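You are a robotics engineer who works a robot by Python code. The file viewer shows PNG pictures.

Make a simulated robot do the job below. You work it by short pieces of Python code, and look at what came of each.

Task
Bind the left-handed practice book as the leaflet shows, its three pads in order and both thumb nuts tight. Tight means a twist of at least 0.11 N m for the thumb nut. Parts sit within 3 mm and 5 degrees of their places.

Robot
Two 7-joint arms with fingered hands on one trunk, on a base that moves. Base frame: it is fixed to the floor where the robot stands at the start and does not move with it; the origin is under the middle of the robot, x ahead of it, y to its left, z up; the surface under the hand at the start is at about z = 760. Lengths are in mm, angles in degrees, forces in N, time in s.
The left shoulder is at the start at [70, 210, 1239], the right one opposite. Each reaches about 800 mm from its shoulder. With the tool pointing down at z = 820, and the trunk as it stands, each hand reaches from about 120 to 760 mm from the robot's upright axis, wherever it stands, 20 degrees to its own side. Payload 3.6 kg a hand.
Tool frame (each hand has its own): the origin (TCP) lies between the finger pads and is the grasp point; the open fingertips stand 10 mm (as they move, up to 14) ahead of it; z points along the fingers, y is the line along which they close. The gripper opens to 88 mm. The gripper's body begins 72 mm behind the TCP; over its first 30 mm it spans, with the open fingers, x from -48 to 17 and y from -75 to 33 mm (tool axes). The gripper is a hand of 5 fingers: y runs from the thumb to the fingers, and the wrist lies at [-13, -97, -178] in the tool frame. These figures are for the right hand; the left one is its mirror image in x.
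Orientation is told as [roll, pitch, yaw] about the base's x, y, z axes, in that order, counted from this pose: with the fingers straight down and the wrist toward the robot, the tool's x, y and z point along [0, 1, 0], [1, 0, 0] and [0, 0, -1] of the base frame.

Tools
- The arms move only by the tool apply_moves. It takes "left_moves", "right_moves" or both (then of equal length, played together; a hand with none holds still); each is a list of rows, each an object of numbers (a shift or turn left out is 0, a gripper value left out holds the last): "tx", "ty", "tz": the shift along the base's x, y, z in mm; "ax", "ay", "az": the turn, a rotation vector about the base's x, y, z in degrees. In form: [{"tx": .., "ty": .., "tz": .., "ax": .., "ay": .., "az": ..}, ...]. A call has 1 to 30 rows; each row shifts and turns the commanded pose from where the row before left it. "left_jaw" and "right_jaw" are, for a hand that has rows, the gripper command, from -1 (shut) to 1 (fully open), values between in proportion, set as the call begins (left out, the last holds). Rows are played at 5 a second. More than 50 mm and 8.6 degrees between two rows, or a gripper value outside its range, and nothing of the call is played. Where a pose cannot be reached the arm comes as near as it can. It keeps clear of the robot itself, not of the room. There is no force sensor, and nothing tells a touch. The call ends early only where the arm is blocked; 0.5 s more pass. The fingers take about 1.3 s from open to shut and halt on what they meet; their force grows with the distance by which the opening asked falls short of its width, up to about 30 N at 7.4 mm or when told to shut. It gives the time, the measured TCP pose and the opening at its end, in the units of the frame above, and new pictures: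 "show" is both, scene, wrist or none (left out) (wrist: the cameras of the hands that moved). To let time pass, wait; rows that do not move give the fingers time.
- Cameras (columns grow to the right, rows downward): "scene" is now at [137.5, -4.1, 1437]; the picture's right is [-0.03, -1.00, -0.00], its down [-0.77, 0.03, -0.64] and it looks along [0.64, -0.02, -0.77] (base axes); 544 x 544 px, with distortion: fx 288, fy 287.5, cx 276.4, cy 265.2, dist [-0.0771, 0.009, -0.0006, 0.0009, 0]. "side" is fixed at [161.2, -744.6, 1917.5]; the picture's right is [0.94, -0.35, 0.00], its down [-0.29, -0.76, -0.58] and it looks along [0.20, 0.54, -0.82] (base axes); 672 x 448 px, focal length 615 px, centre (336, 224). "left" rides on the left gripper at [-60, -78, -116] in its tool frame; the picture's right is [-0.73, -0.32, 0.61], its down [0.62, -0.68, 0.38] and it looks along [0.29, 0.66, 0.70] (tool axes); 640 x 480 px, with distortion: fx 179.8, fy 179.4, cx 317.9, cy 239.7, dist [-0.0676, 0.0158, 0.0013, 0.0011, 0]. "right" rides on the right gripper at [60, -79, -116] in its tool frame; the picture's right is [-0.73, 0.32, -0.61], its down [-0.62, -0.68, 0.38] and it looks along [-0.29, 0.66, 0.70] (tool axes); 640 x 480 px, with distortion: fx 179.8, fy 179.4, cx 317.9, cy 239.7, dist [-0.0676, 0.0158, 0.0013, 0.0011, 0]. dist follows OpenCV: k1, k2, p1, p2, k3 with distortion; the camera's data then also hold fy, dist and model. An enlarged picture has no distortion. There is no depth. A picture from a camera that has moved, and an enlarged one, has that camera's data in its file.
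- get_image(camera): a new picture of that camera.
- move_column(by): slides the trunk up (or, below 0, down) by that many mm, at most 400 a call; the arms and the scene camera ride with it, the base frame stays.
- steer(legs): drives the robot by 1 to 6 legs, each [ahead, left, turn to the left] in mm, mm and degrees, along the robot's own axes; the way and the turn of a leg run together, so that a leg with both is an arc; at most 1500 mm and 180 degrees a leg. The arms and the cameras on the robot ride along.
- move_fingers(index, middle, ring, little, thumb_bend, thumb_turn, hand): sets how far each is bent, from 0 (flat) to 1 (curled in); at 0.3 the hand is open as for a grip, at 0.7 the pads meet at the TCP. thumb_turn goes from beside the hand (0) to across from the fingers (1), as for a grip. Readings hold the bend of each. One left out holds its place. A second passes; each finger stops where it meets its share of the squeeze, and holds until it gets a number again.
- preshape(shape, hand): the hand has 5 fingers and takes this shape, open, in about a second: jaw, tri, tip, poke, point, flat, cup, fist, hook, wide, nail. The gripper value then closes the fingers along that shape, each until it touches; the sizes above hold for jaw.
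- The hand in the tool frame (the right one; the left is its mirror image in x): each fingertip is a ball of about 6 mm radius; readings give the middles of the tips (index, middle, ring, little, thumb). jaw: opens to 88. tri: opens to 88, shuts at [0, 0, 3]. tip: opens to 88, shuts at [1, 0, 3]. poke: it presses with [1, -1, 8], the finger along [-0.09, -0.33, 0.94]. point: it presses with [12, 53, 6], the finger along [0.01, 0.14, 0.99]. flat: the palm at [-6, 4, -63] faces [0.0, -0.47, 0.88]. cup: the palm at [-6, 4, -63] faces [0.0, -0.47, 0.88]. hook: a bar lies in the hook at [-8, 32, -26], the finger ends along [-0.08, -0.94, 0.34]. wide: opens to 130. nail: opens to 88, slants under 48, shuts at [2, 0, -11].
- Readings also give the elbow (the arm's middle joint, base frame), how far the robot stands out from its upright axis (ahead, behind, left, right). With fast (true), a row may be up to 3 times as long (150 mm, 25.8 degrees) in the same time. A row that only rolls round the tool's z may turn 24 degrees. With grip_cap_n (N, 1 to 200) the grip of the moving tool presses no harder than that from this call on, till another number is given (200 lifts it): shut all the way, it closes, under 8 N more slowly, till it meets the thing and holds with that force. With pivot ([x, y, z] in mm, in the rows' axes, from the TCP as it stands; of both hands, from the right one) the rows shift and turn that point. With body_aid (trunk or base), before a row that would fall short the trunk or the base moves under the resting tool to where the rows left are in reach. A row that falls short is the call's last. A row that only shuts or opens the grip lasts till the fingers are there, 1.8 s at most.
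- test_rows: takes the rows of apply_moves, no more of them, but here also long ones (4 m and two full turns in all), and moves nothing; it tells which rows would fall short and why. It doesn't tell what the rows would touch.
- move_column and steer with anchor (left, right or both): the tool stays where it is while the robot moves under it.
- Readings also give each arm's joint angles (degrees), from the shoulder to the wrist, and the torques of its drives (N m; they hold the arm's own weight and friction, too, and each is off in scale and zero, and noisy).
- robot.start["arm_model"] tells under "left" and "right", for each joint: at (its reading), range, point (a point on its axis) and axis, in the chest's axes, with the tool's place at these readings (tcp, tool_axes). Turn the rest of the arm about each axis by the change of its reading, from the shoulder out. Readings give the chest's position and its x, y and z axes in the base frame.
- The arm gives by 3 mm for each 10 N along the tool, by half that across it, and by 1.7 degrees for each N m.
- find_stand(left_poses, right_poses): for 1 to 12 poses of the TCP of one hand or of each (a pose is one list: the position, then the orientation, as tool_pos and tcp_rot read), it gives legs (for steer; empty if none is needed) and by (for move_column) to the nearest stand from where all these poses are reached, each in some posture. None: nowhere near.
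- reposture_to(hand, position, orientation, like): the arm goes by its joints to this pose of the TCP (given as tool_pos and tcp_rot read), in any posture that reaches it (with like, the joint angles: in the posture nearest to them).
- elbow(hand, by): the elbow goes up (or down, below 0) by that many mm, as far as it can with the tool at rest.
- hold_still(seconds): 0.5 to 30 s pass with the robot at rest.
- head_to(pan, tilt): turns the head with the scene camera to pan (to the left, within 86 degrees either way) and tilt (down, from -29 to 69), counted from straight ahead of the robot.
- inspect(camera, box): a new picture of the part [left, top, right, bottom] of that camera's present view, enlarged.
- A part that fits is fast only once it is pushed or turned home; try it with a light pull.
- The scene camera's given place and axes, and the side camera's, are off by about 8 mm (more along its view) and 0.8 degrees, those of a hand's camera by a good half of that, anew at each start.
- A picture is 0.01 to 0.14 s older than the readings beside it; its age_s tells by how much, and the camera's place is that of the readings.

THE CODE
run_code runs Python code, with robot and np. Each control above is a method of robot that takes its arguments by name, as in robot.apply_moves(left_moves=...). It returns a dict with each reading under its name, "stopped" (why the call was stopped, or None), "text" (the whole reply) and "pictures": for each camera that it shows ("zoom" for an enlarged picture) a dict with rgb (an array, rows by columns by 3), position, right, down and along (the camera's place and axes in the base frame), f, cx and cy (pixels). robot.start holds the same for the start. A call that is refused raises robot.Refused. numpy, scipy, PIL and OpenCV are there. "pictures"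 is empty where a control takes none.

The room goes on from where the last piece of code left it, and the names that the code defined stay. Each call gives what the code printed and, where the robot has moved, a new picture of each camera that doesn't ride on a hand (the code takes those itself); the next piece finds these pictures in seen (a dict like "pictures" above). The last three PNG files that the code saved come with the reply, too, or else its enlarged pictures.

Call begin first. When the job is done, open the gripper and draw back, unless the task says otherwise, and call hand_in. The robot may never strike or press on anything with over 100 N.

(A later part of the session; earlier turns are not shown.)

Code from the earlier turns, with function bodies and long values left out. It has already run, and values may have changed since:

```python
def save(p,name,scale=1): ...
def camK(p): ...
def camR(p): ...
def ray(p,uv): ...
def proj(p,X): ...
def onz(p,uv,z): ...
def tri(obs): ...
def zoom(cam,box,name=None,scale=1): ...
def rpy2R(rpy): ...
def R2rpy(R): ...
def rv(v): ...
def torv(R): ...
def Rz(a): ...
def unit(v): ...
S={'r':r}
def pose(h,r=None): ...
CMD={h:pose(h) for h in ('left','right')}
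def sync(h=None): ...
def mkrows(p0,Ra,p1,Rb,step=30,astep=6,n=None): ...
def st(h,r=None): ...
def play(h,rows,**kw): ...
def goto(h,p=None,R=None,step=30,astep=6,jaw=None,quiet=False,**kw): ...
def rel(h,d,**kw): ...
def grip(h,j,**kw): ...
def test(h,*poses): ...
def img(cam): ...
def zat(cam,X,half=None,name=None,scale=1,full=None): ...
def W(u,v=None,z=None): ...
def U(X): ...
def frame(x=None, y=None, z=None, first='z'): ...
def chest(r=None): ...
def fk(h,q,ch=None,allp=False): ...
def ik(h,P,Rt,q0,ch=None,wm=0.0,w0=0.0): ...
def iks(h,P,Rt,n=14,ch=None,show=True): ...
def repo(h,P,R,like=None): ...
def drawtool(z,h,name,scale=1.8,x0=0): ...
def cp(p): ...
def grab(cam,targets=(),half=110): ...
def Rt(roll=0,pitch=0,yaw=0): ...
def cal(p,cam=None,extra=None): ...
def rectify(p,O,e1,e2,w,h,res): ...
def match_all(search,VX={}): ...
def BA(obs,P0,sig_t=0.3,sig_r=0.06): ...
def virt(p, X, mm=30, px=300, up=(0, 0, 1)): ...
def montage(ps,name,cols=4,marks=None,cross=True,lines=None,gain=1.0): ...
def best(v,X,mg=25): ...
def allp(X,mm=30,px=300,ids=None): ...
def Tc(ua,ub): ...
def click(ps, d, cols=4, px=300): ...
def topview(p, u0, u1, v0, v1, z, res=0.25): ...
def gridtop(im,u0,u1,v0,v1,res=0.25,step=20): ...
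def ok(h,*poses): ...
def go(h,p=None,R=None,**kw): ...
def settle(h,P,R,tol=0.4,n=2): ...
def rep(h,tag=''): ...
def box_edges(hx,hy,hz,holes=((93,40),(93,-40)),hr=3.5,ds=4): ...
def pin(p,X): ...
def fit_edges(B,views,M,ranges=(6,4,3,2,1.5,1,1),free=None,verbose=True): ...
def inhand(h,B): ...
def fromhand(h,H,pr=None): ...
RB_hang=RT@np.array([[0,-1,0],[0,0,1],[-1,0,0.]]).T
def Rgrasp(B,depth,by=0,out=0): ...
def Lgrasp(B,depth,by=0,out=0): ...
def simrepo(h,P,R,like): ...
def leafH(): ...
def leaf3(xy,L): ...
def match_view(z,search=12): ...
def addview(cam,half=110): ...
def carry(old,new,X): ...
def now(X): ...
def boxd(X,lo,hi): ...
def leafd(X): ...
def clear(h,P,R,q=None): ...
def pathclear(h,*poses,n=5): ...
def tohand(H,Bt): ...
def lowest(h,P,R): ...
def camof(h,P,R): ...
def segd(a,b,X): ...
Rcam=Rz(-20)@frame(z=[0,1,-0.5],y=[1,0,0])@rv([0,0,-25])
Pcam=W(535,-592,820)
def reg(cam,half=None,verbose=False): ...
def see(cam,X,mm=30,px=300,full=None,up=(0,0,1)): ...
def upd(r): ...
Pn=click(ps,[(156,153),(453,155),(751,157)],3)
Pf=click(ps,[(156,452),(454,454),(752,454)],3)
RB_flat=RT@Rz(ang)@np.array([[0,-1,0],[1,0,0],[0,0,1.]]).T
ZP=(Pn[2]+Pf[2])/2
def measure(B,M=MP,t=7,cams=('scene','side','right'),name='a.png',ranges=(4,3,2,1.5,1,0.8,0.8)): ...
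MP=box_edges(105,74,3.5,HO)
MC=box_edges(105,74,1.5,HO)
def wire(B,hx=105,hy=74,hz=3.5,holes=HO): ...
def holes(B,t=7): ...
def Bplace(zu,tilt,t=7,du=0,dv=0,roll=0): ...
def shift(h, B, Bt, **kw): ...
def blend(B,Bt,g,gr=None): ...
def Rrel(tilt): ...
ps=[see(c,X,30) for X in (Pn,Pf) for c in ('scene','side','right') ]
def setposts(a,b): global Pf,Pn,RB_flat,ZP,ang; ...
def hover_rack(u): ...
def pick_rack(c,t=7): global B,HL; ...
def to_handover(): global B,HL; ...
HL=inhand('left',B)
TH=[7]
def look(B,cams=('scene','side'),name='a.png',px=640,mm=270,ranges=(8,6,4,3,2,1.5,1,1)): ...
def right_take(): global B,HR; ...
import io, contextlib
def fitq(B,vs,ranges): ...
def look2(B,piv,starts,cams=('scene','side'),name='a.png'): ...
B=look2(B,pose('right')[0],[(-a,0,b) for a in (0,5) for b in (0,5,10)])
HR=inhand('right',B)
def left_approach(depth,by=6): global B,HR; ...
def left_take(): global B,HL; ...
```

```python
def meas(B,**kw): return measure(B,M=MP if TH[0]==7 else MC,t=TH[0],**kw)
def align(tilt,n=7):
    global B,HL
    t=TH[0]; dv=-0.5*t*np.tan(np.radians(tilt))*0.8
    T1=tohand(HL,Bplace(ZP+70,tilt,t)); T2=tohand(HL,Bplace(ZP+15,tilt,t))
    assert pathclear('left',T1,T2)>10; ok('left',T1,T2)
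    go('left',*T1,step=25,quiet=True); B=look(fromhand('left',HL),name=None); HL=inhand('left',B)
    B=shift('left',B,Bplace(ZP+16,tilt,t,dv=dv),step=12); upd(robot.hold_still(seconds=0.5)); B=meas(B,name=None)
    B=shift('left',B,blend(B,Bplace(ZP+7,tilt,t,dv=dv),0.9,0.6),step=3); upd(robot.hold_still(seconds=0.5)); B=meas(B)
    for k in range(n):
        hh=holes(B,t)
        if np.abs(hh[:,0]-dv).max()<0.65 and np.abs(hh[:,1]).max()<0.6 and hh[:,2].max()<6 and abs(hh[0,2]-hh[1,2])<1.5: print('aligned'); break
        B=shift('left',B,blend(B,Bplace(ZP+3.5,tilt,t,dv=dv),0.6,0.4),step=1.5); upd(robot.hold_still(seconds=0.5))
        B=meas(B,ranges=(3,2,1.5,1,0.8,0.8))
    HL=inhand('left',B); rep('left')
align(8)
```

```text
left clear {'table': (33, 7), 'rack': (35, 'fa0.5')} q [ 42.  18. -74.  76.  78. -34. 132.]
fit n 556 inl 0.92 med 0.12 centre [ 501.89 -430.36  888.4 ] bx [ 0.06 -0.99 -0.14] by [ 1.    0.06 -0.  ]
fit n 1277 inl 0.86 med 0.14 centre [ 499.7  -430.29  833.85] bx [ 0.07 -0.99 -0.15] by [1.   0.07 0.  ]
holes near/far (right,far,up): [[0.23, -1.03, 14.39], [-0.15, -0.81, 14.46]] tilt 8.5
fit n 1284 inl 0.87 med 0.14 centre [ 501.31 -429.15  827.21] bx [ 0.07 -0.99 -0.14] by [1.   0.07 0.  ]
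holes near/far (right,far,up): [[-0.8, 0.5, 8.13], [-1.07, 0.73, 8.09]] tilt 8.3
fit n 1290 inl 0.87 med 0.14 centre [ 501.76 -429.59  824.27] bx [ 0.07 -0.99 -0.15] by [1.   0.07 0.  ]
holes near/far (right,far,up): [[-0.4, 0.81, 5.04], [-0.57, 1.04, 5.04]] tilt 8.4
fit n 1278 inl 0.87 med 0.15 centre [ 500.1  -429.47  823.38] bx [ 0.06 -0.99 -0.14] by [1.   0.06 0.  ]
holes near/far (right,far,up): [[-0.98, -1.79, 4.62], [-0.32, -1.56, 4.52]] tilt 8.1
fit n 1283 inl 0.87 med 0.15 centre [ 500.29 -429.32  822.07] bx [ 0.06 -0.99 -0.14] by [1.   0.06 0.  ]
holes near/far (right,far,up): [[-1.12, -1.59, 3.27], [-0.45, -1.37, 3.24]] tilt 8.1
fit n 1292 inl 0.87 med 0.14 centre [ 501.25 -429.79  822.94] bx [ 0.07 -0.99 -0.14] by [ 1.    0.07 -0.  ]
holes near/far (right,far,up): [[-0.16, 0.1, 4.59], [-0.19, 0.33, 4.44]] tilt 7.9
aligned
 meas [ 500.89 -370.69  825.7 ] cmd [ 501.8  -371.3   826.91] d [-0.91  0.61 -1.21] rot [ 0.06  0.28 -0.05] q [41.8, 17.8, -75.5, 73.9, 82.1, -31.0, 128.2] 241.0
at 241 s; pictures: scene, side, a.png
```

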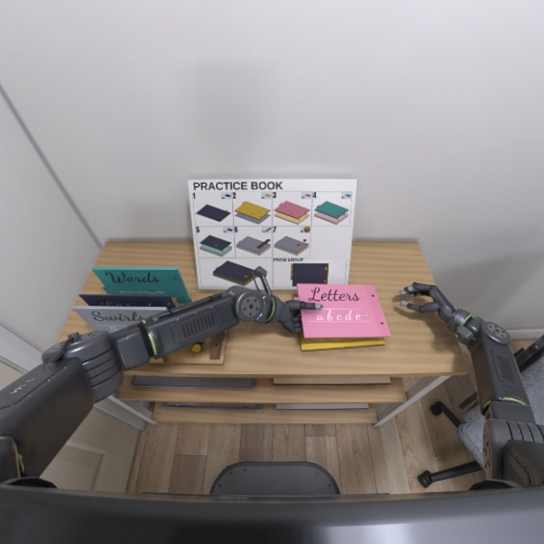

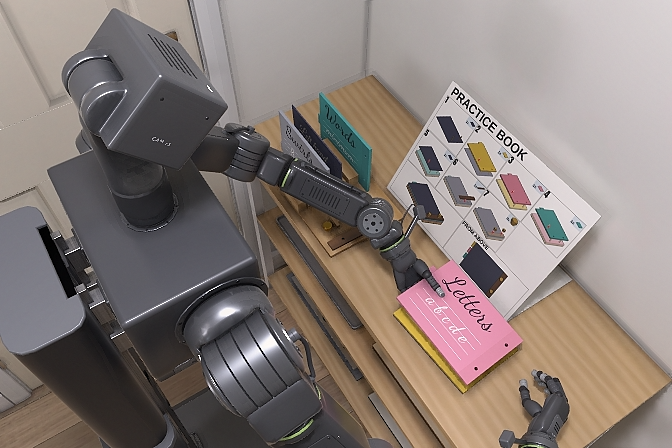

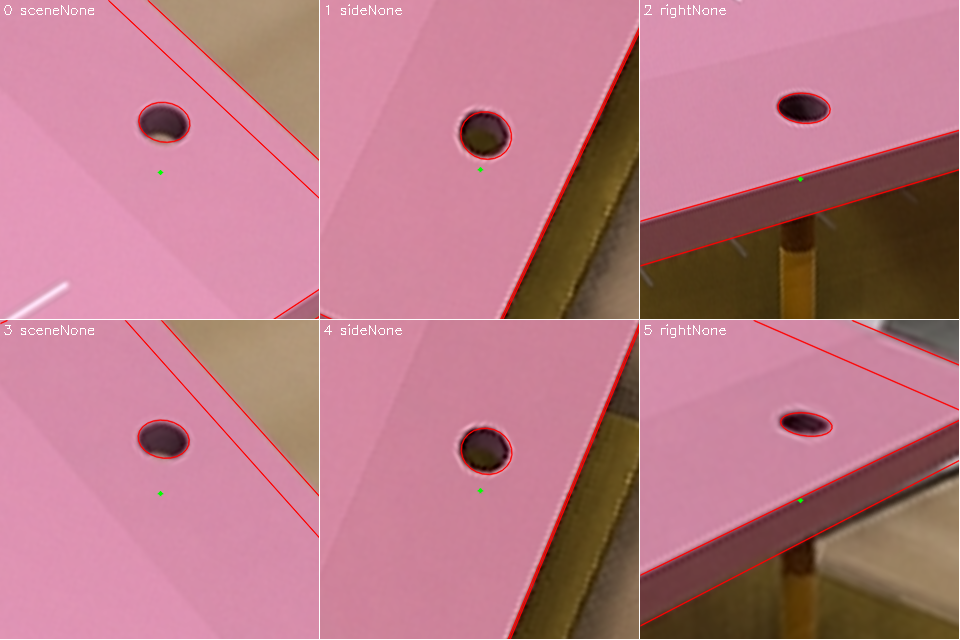

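```python
rel('left',W(-0.3,0.2,-8.5),step=2,quiet=True); upd(robot.hold_still(seconds=0.5))
B=meas(fromhand('left',HL)); HL=inhand('left',B); rep('left'); print(lowest('left',*pose('left')))
```

```text
fit n 1297 inl 0.86 med 0.13 centre [ 500.9  -429.81  813.44] bx [ 0.08 -0.98 -0.15] by [1.   0.07 0.02]
holes near/far (right,far,up): [[-0.23, 0.6, -7.22], [-0.64, 0.8, -5.54]] tilt 8.8
 meas [ 500.48 -371.73  817.4 ] cmd [ 501.5  -371.1   818.41] d [-1.03 -0.63 -1.01] rot [ 0.06  0.28 -0.15] q [41.0, 17.1, -75.1, 72.0, 83.3, -30.6, 125.7] 242.8
[(3, array([ 494., -296.,  780.])), (4, array([ 456., -305.,  782.])), (7, array([ 491., -345.,  771.])), (8, array([ 503., -340.,  781.])), (9, array([ 476., -344.,  774.])), (10, array([ 462., -338.,  780.]))]
at 243 s; pictures: scene, side, a.png
```

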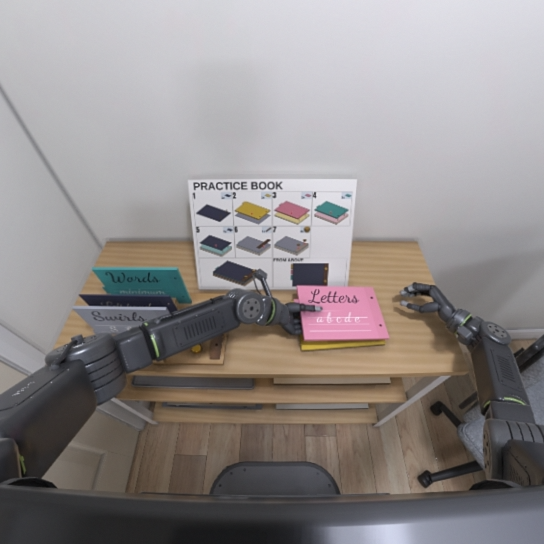

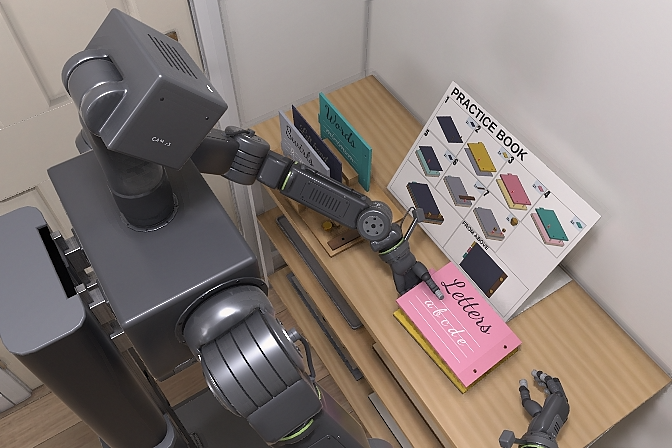

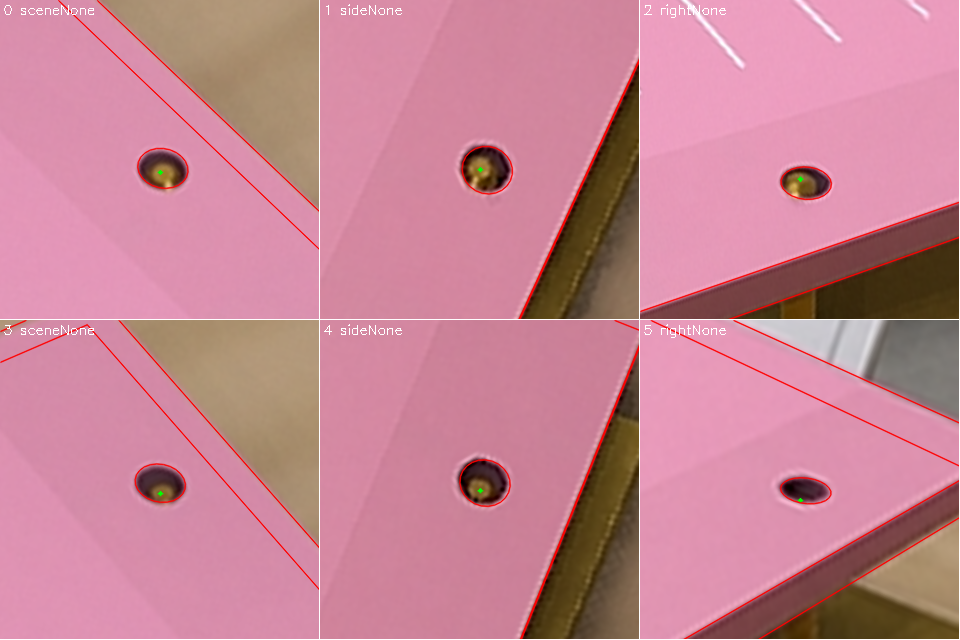

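```python
def release1(zu,tilt):
    global B
    B=shift('left',B,Bplace(ZP+zu,tilt,TH[0],dv=-0.7,du=0.2),step=1.5,astep=0.7); upd(robot.hold_still(seconds=0.5))
    B=meas(B); print(lowest('left',*pose('left')))
    assert holes(B,TH[0])[:,2].max()<-5
    p,R=CMD['left']; goto('left',p+[0,0,4],R,step=2,jaw=-0.4,quiet=True); upd(robot.hold_still(seconds=0.5))
def release2(ZS):
    bx=RB_flat[:,0]; p,R=CMD['left']; dz=p[2]-pose('left')[0][2]
    go('left',np.r_[(p-bx*6)[:2],ZS+55+dz],Rrel(13),step=3,astep=3,quiet=True)
    go('left',np.r_[(p-bx*14)[:2],ZS+58+dz],Rrel(22),step=3,astep=2,jaw=1,quiet=True); upd(robot.hold_still(seconds=0.5))
    p,R=pose('left'); print([U(p+R@t).round(0) for t in S['r']['left_fingertips']])
    v1=[see(c,W(503,-420,790),290,500) for c in ('scene','side','right')]
    go('left',CMD['left'][0]-bx*50+[0,0,-2],step=5,quiet=True); upd(robot.hold_still(seconds=0.5))
    v1+=[see(c,W(503,-420,790),290,500) for c in ('scene','side','right')]; montage(v1,'b.png',cols=3)
release1(-12,11.3); release2(769.9)
```

```text
fit n 1291 inl 0.90 med 0.13 centre [ 501.33 -430.53  811.86] bx [ 0.07 -0.98 -0.2 ] by [1.   0.07 0.01]
holes near/far (right,far,up): [[-0.56, 0.23, -12.17], [-0.54, 0.46, -11.75]] tilt 11.3
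[(3, array([ 495., -297.,  784.])), (4, array([ 458., -305.,  787.])), (7, array([ 492., -345.,  774.])), (8, array([ 505., -341.,  783.])), (9, array([ 477., -344.,  777.])), (10, array([ 463., -338.,  783.]))]
[array([ 507., -341.,  781.]), array([ 492., -344.,  781.]), array([ 478., -342.,  782.]), array([ 464., -328.,  791.]), array([ 504., -379.,  876.])]
at 254 s; pictures: scene, side, a.png, b.png
```

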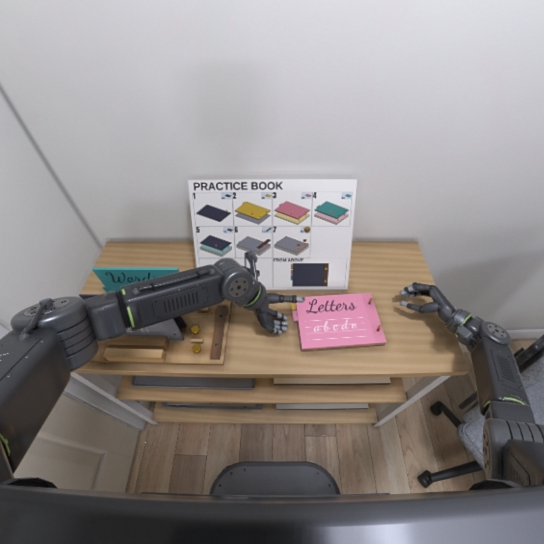

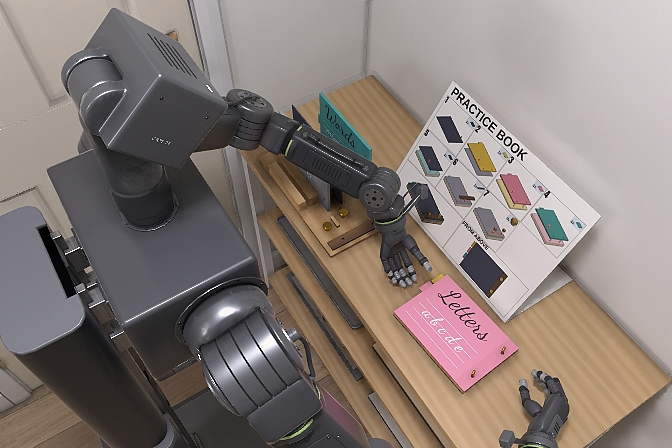

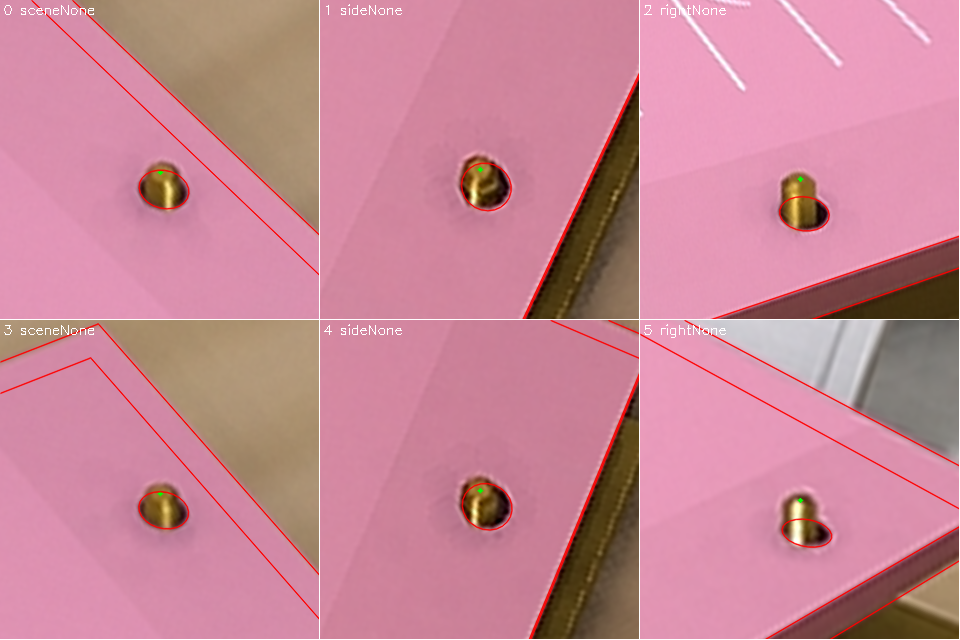

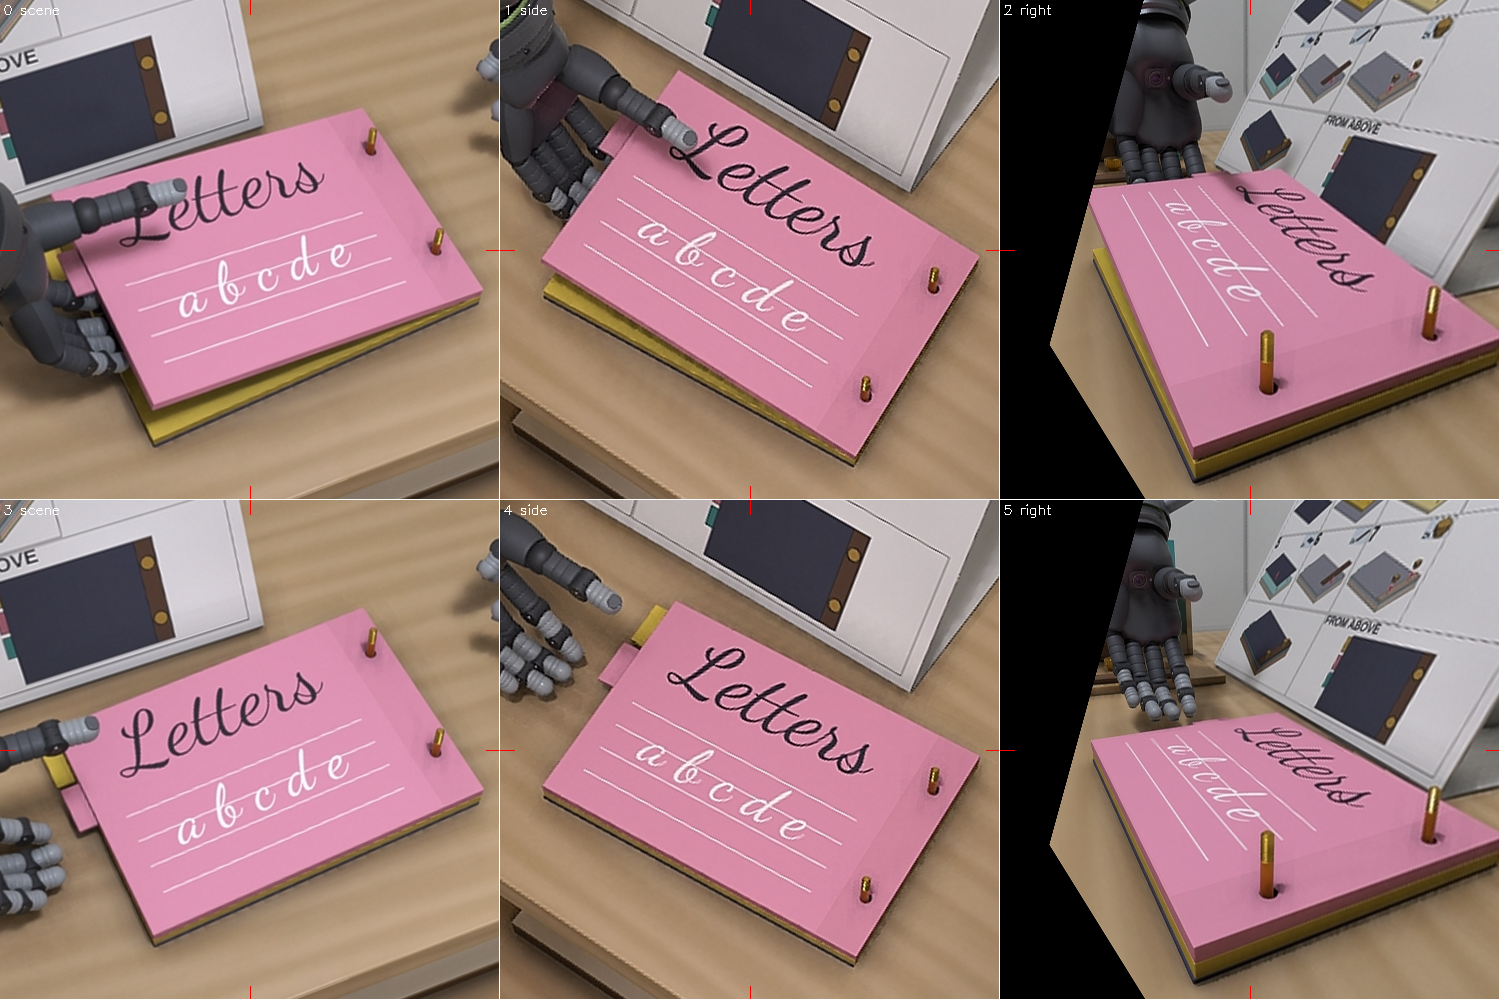

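```python
def after(zs,name='b.png'):
    global B,ps
    go('left',CMD['left'][0]+[0,0,90],step=25,quiet=True)
    for c in ('scene','right'): reg(c)
    vs=[see(c,W(503,-430,775),270,640) for c in ('scene','side','right')]
    B=fit_edges(Bplace(zs,0,TH[0]),vs,MP if TH[0]==7 else MC,ranges=(3,2,1.5,1,1)); print(holes(B,TH[0]),np.degrees(np.arcsin(-B[1][2,0])))
    ps=[see(c,X,30) for X in (Pn,Pf) for c in ('scene','side','right') ]; montage(ps,name,marks=[Pn,Pf],cols=3)
after(769.9)
cR=hover_rack(554.5)
```

```text
fit n 888 inl 0.86 med 0.16 centre [ 501.44 -429.37  773.56] bx [ 0.07 -1.   -0.  ] by [1.   0.07 0.  ]
[[  0.72   0.21 -32.38]
 [  0.8    0.44 -32.47]] 0.11283307048482007
left pos [520.0, -97.7, 1010.1] rpy [-39.8, -5.1, 11.6] w 82.2 q [72.1, 55.8, -91.9, 125.7, 27.3, -40.3, 107.0] elb [216.6, 232.5, 1176.4] t 258.5 
left width 17.5 bend [0.62, 0.63, 0.95, 0.96, 0.62, 1.0] tips [[-6.8, 15.3, 2.7], [6.8, 13.4, 3.0], [20.7, -6.3, -47.5], [30.8, -6.7, -51.7], [0.7, -14.6, 1.8]]
left clear {'rack': (44, 8), 'wall': (60, 'fa1.0')} q [ 77.  68. -99. 104.  42. -42.  60.]
left pos [530.3, 176.2, 998.2] rpy [-0.1, -4.7, 11.6] w 17.5 q [90.0, 70.9, -103.4, 108.6, 51.9, -47.3, 54.6] elb [150.9, 265.4, 1235.7] t 264.3 
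left pos [530.0, 175.2, 932.1] rpy [0.0, -4.8, 11.6] w 17.5 q [84.1, 67.7, -107.8, 104.5, 41.6, -40.3, 63.2] elb [166.1, 259.1, 1215.6] t 265.8 
 meas [554.4   65.05 932.1 ] cmd [555.11  65.63 933.03] d [-0.7  -0.58 -0.93] rot [0.  0.2 0. ] q [84.1, 67.7, -107.8, 104.5, 41.6, -40.3, 63.2] 265.8
at 266 s; pictures: scene, side, b.png, a.png
```

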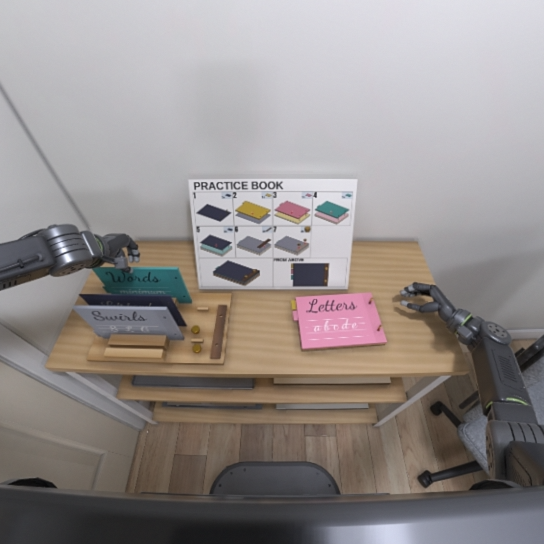

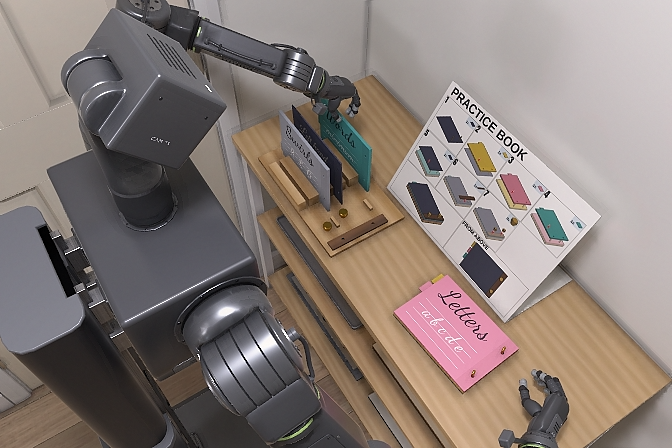

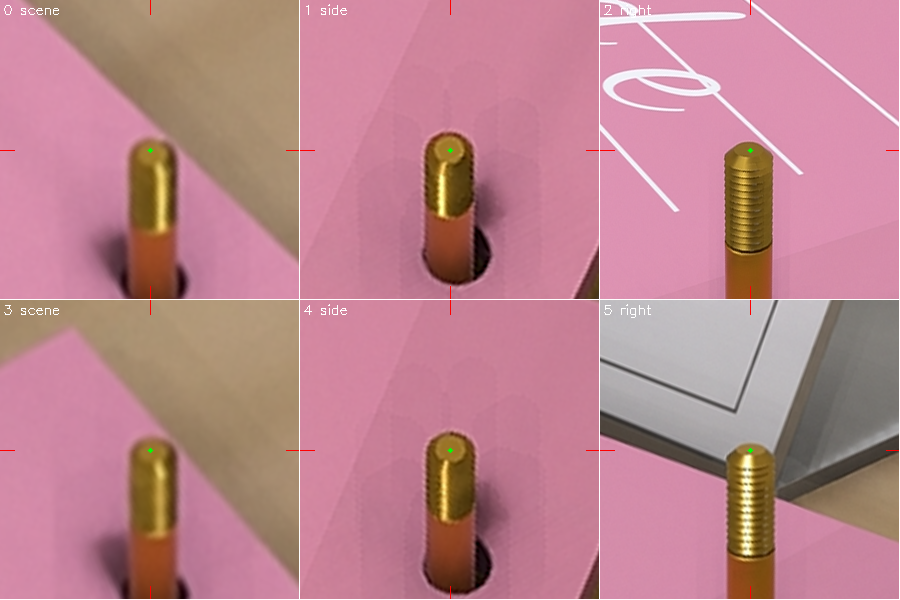

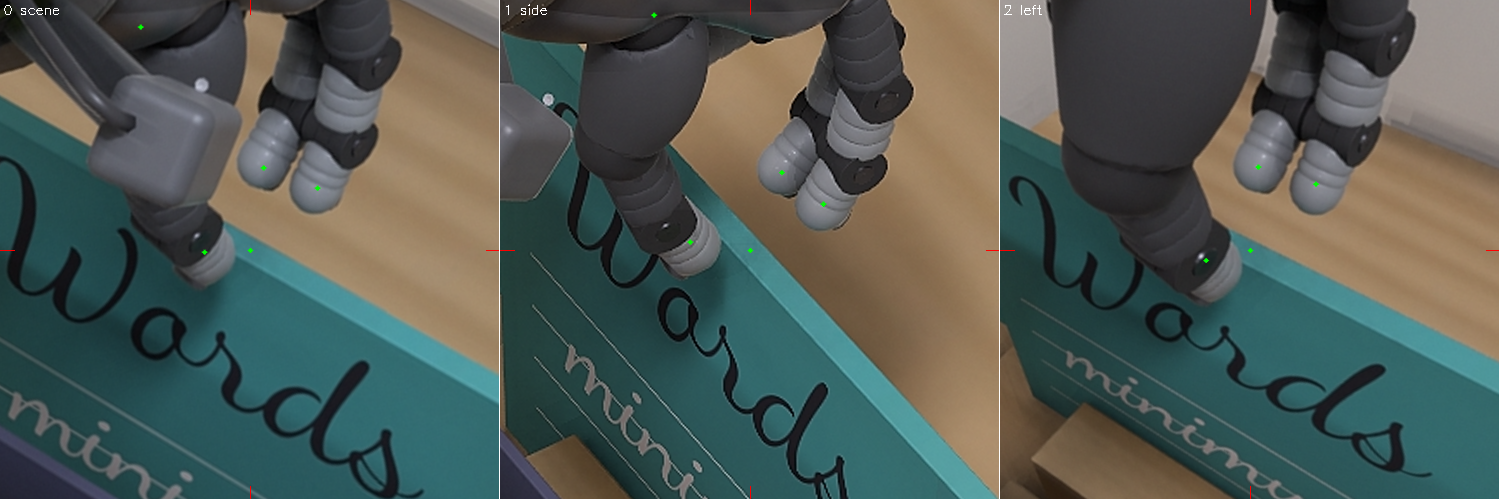

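```python
pick_rack(cR); to_handover()
B=look(fromhand('left',HL),ranges=(10,8,6,4,3,2,1.5,1,1),name=None); HL=inhand('left',B); print(HL[0])
def right_take():
    global B,HR
    p,R=CMD['right']
    T=[(p+[0,0,120],R),Rgrasp(B,54,out=130)]
    ok('right',*T); go('right',*T[0],quiet=True); go('right',*T[1],jaw=-0.1,quiet=True)
    B=look(B,name=None)
    go('right',*Rgrasp(B,54,out=72),quiet=True); go('right',*Rgrasp(B,54),step=12); rep('right')
    B=look(B,cams=('scene','side','right'),name='a.png'); H=inhand('right',B); print(H[0])
    assert abs(H[0][1])<5 and abs(H[0][2]-51)<5
    grip('right',-1); upd(robot.hold_still(seconds=0.5))
    grip('left',-0.4)
    go('left',CMD['left'][0]+[0,0,40],step=15,quiet=True)
    B=look2(B,pose('right')[0],[(-a,0,b) for a in (0,5,9) for b in (0,5,10)],name='b.png'); HR=inhand('right',B); print(HR)
right_take()
```

```text
meas [554.64  65.72 913.2 ] cmd [555.11  66.13 912.03] d [-0.46 -0.41  1.17] rot [0.  0.2 0. ] q [81.1, 66.6, -107.6, 102.6, 38.4, -38.5, 65.5] 267.1
left width 1.5 bend [0.7, 0.7, 0.96, 0.98, 0.69, 1.0] tips [[-7.5, 6.0, 2.7], [6.1, 6.7, 2.7], [20.9, -6.2, -48.3], [31.3, -7.2, -53.4], [-0.2, -7.0, 1.2]]
[[-6.3, 5.9, 3.0], [6.7, 6.1, 2.8], [20.8, -3.6, -54.8], [32.0, -4.1, -59.9], [-0.3, -6.9, 2.3]]
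left pos [547.1, -231.4, 1094.0] rpy [0.1, -4.8, 11.5] w 0.0 q [119.3, 4.2, -113.1, 106.1, 70.3, -71.1, 107.6] elb [350.7, 13.4, 1378.6] t 278.9 
fit n 513 inl 0.88 med 0.14 centre [ 489.49 -337.24 1025.59] bx [ 0.04 -1.   -0.  ] by [-0.01 -0.    1.  ]
[-0.67 -5.63 68.18]
fit n 515 inl 0.90 med 0.13 centre [ 491.65 -335.69 1026.06] bx [ 0.09 -1.   -0.01] by [-0.05 -0.02  1.  ]
right pos [563.8, -277.2, 1026.9] rpy [90.8, -2.9, 16.7] w 37.4 q [5.6, 32.7, -10.6, 101.8, 116.7, -42.9, 9.5] elb [250.9, -594.0, 981.6] t 285.9 
 meas [ 496.55 -384.91 1026.9 ] cmd [ 496.23 -386.47 1025.31] d [0.31 1.57 1.59] rot [-0.05  0.08 -0.01] q [5.6, 32.7, -10.6, 101.8, 116.7, -42.9, 9.5] 285.9
fit n 653 inl 0.77 med 0.19 centre [ 492.39 -335.94 1027.06] bx [ 0.03 -1.   -0.01] by [-0.07 -0.01  1.  ]
[-0.54  0.23 49.14]
right width 0.0 bend [0.71, 0.71, 0.71, 0.71, 0.67, 1.0] tips [[5.3, 3.1, 2.6], [-9.9, 3.0, 3.4], [-24.3, 1.6, 0.8], [-36.6, 2.0, -9.4], [0.8, -10.3, 2.4]]
left width 29.5 bend [0.57, 0.58, 0.95, 0.97, 0.55, 1.0] tips [[-7.6, 20.2, 2.5], [6.9, 19.4, 3.4], [20.8, -5.9, -46.7], [29.4, -7.1, -52.8], [-0.6, -19.6, 1.8]]
[128, 289, 288, 146, 211, 288, 145, 183, 208] fit n 457 inl 0.63 med 0.21 centre [ 492.58 -335.65 1025.42] bx [ 0.2  -0.98  0.09] by [0.03 0.1  0.99]
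(array([ 0.51,  1.38, 49.7 ]), array([[ 0.09,  0.99,  0.1 ],
       [ 0.12,  0.09, -0.99],
       [-0.99,  0.1 , -0.11]]))
at 292 s; pictures: scene, side, a.png, b.png
```

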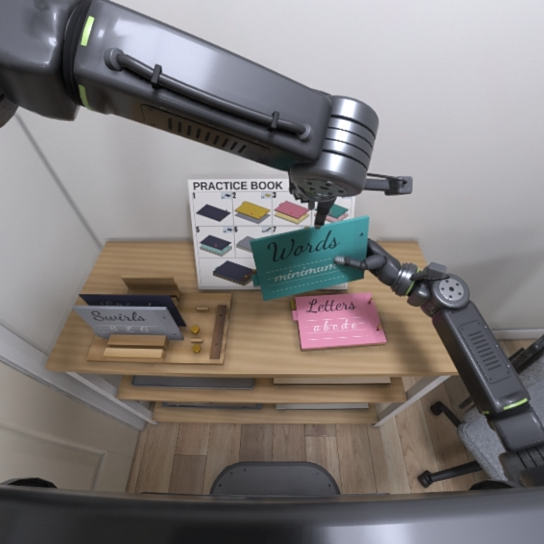

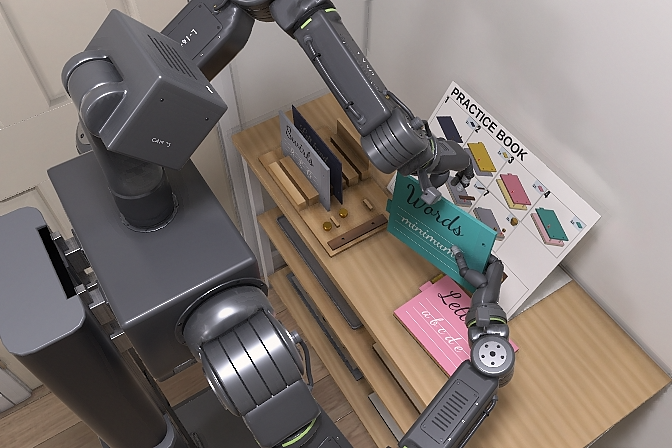

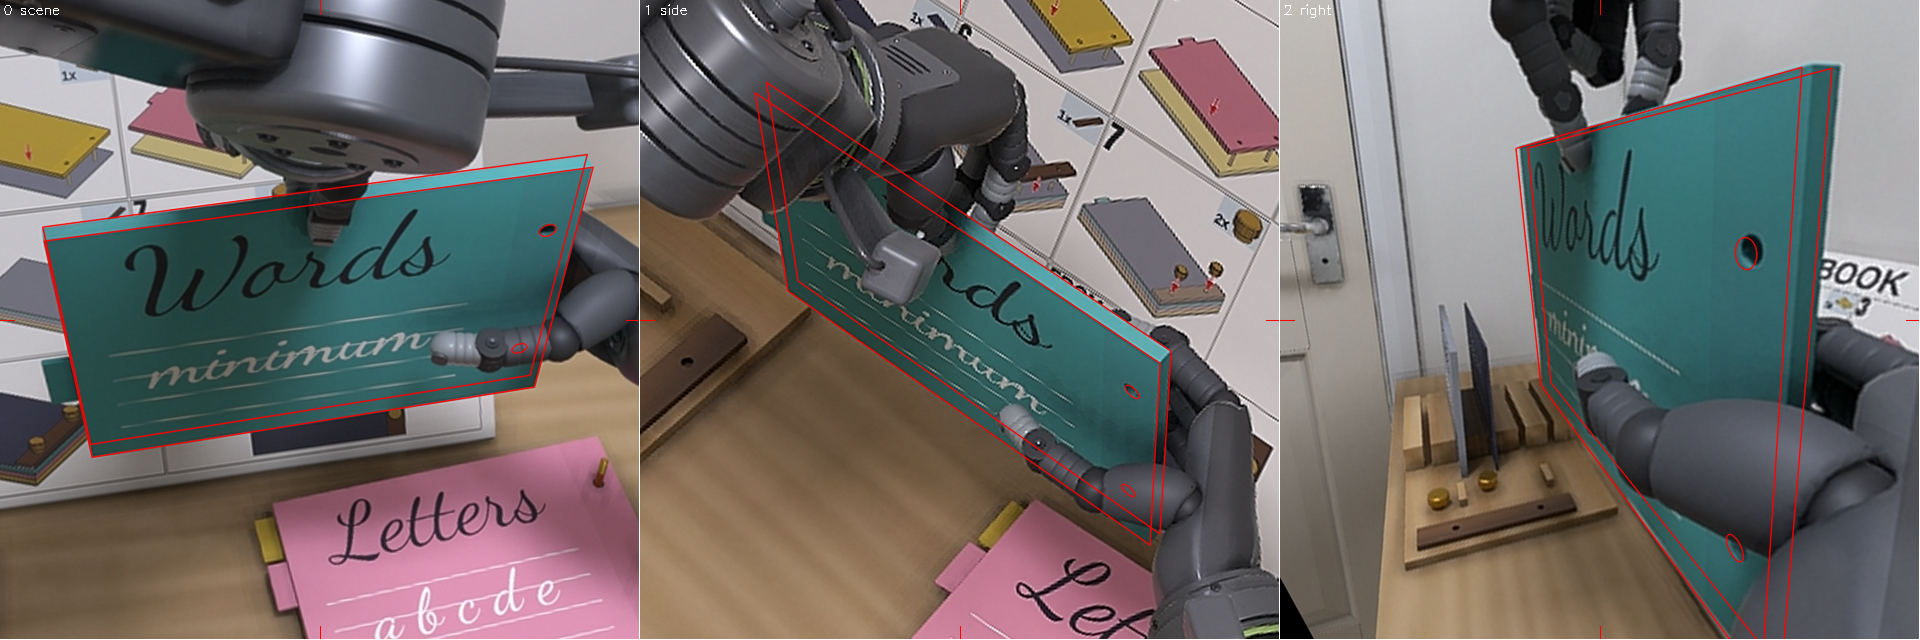

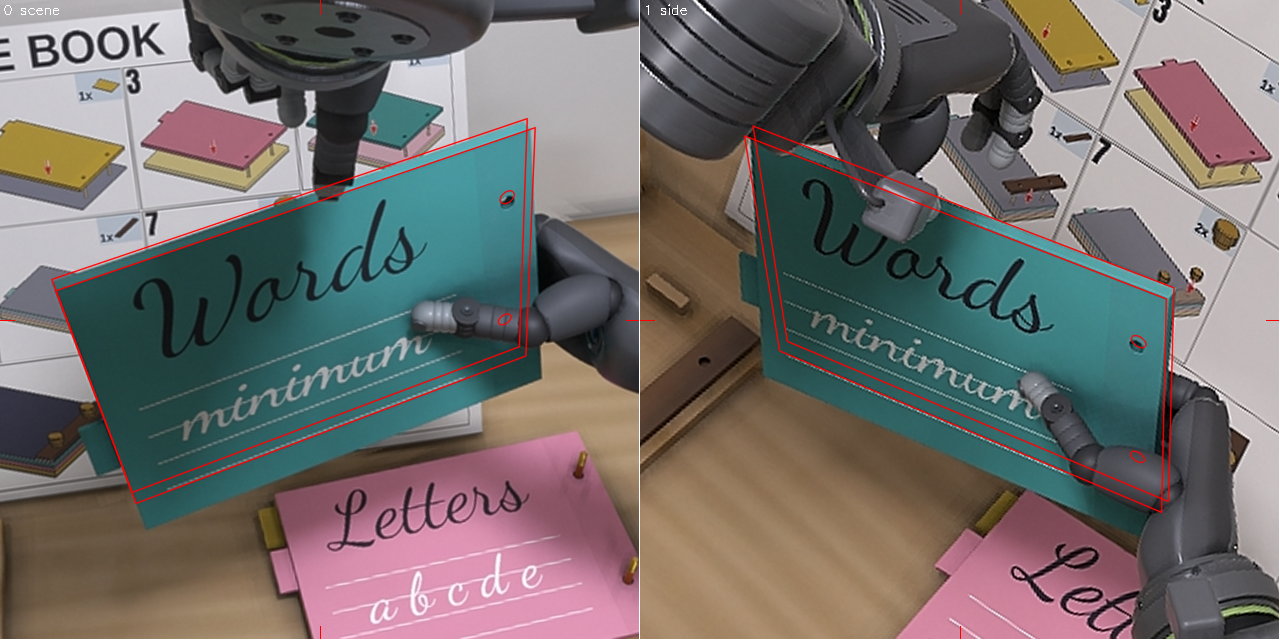

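```python
B=look2(B,B[0]+B[1]@[40,60,0],[(-a,0,b) for a in (4,8,12,16) for b in (0,3)]); HR=inhand('right',B); print(HR,S['r']['right_fingertips'])
```

```text
[282, 455, 455, 455, 455, 455, 224, 299] fit n 506 inl 0.89 med 0.13 centre [ 486.46 -337.25 1022.66] bx [ 0.2  -0.98  0.09] by [0.16 0.12 0.98]
(array([-1.91, -4.99, 48.63]), array([[ 0.09,  0.97,  0.23],
       [ 0.11,  0.22, -0.97],
       [-0.99,  0.12, -0.09]])) [[5.6, 5.7, 4.6], [-9.1, 3.1, 2.4], [-23.6, 1.0, -0.3], [-34.7, -0.3, -11.1], [1.5, -7.7, 1.5]]
at 292 s; pictures: a.png
```

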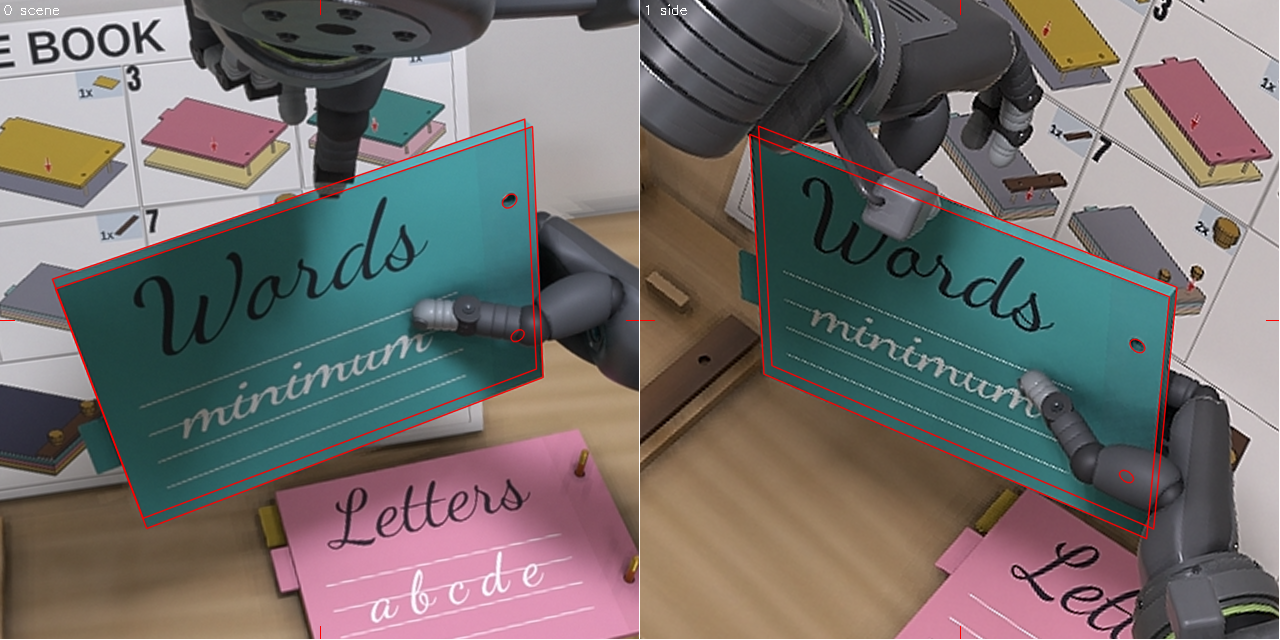

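```python
left_approach(44)
```

```text
left width 39.1 bend [0.52, 0.52, 0.52, 0.52, 0.52, 1.0] tips [[-5.2, 25.0, 3.9], [8.7, 25.8, 3.2], [22.8, 26.5, 0.1], [35.6, 28.3, -9.4], [-0.3, -25.5, 1.5]]
[322, 479] fit n 528 inl 0.90 med 0.11 centre [ 490.22 -332.81 1026.49] bx [-0.03 -1.    0.04] by [-0.04  0.04  1.  ]
left clear {'rack': (32, 0), 'wall': (66, 'fa1.0')} q [ 40.  57. -71. 106.  41.  19. 105.]
fit n 531 inl 0.92 med 0.10 centre [ 489.79 -333.15 1027.3 ] bx [-0.03 -1.    0.04] by [-0.04  0.04  1.  ]
left pos [534.5, -167.9, 1033.1] rpy [-91.9, -2.7, 10.3] w 39.4 q [28.1, 39.9, -55.8, 108.1, 16.0, 2.5, 118.0] elb [175.7, 166.9, 1026.3] t 304.1 
 meas [ 489.82 -271.95 1033.1 ] cmd [ 491.06 -271.98 1031.07] d [-1.24  0.03  2.03] rot [ 0.18 -0.05  0.06] q [28.1, 39.9, -55.8, 108.1, 16.0, 2.5, 118.0] 304.1
fit n 728 inl 0.66 med 0.27 centre [ 490.36 -333.32 1027.86] bx [-0.06 -1.    0.05] by [-0.04  0.05  1.  ]
[ 7.36  1.68 61.14]
at 304 s; pictures: scene, side, a.png
```

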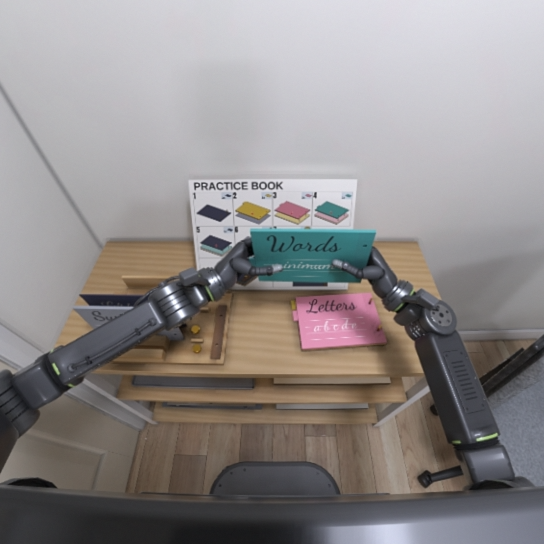

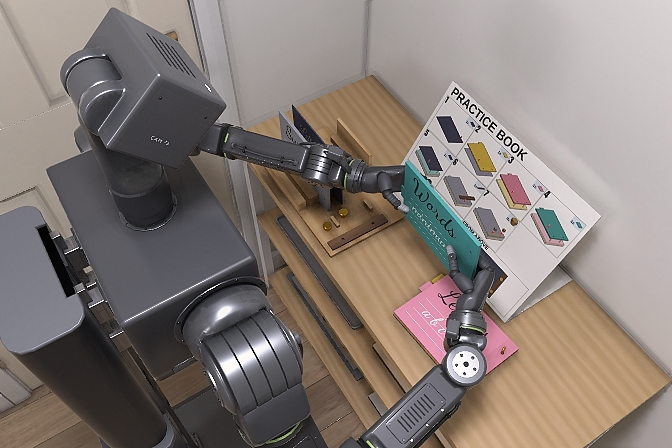

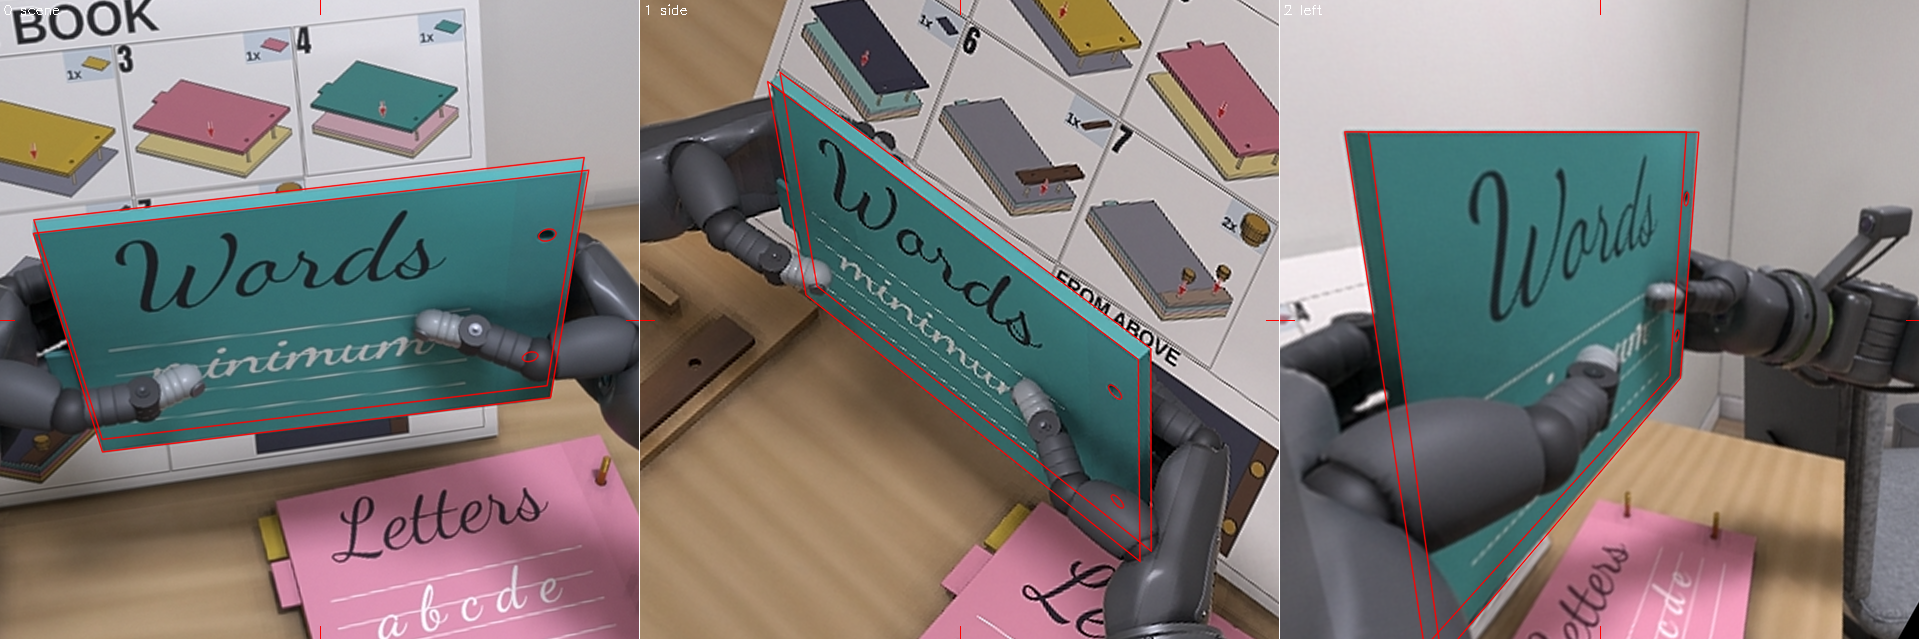

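```python
left_take()
for tilt in (9,11,13): print(tilt,lowest('left',*tohand(HL,Bplace(ZP-7,tilt))))
```

```text
left width 1.2 bend [0.71, 0.71, 0.71, 0.71, 0.68, 1.0] tips [[-5.4, 4.6, 2.7], [5.5, 5.5, 2.3], [22.5, 3.9, -0.3], [36.7, 3.3, -10.6], [-0.7, -9.7, 1.6]]
right width 39.7 bend [0.52, 0.52, 0.52, 0.52, 0.5, 1.0] tips [[4.5, 26.3, 3.2], [-8.4, 26.3, 4.2], [-22.3, 25.8, 0.7], [-35.3, 27.7, -9.4], [-0.4, -26.4, 1.5]]
left pos [550.2, -194.0, 999.6] rpy [-13.2, 89.7, 92.4] w 0.0 q [58.3, 37.1, -73.6, 100.2, 95.2, -45.2, 140.4] elb [272.1, 169.4, 1108.0] t 313.9 
right pos [643.8, -476.2, 816.7] rpy [61.5, -22.3, 3.5] w 12.4 q [12.9, 26.2, 10.8, 48.4, 116.8, -62.6, -55.1] elb [285.0, -564.3, 980.0] t 317.3 
[126, 456, 456, 456, 112, 456, 456, 456] fit n 563 inl 0.81 med 0.17 centre [ 486.99 -358.82  994.29] bx [-0.08 -0.99 -0.14] by [ 0.99 -0.06 -0.09]
(array([17.03,  4.9 , 57.23]), array([[ 0.15, -0.99, -0.08],
       [ 0.13,  0.09, -0.99],
       [ 0.98,  0.13,  0.15]])) [[-4.8, 3.3, 2.4], [7.8, 3.9, 3.5], [24.2, 2.8, 0.8], [36.6, 1.2, -11.1], [0.8, -9.3, 2.1]]
9 [(3, array([ 495., -296.,  781.])), (4, array([ 458., -307.,  784.])), (7, array([ 495., -345.,  774.])), (8, array([ 507., -340.,  783.])), (9, array([ 480., -345.,  777.])), (10, array([ 466., -340.,  781.]))]
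11 [(3, array([ 495., -296.,  789.])), (4, array([ 458., -307.,  791.])), (7, array([ 495., -345.,  780.])), (8, array([ 507., -340.,  790.])), (9, array([ 480., -345.,  783.])), (10, array([ 466., -340.,  788.]))]
13 [(3, array([ 495., -297.,  797.])), (4, array([ 458., -308.,  799.])), (7, array([ 495., -345.,  786.])), (8, array([ 507., -340.,  796.])), (9, array([ 480., -345.,  789.])), (10, array([ 466., -340.,  794.]))]
at 317 s; pictures: scene, side, a.png
```

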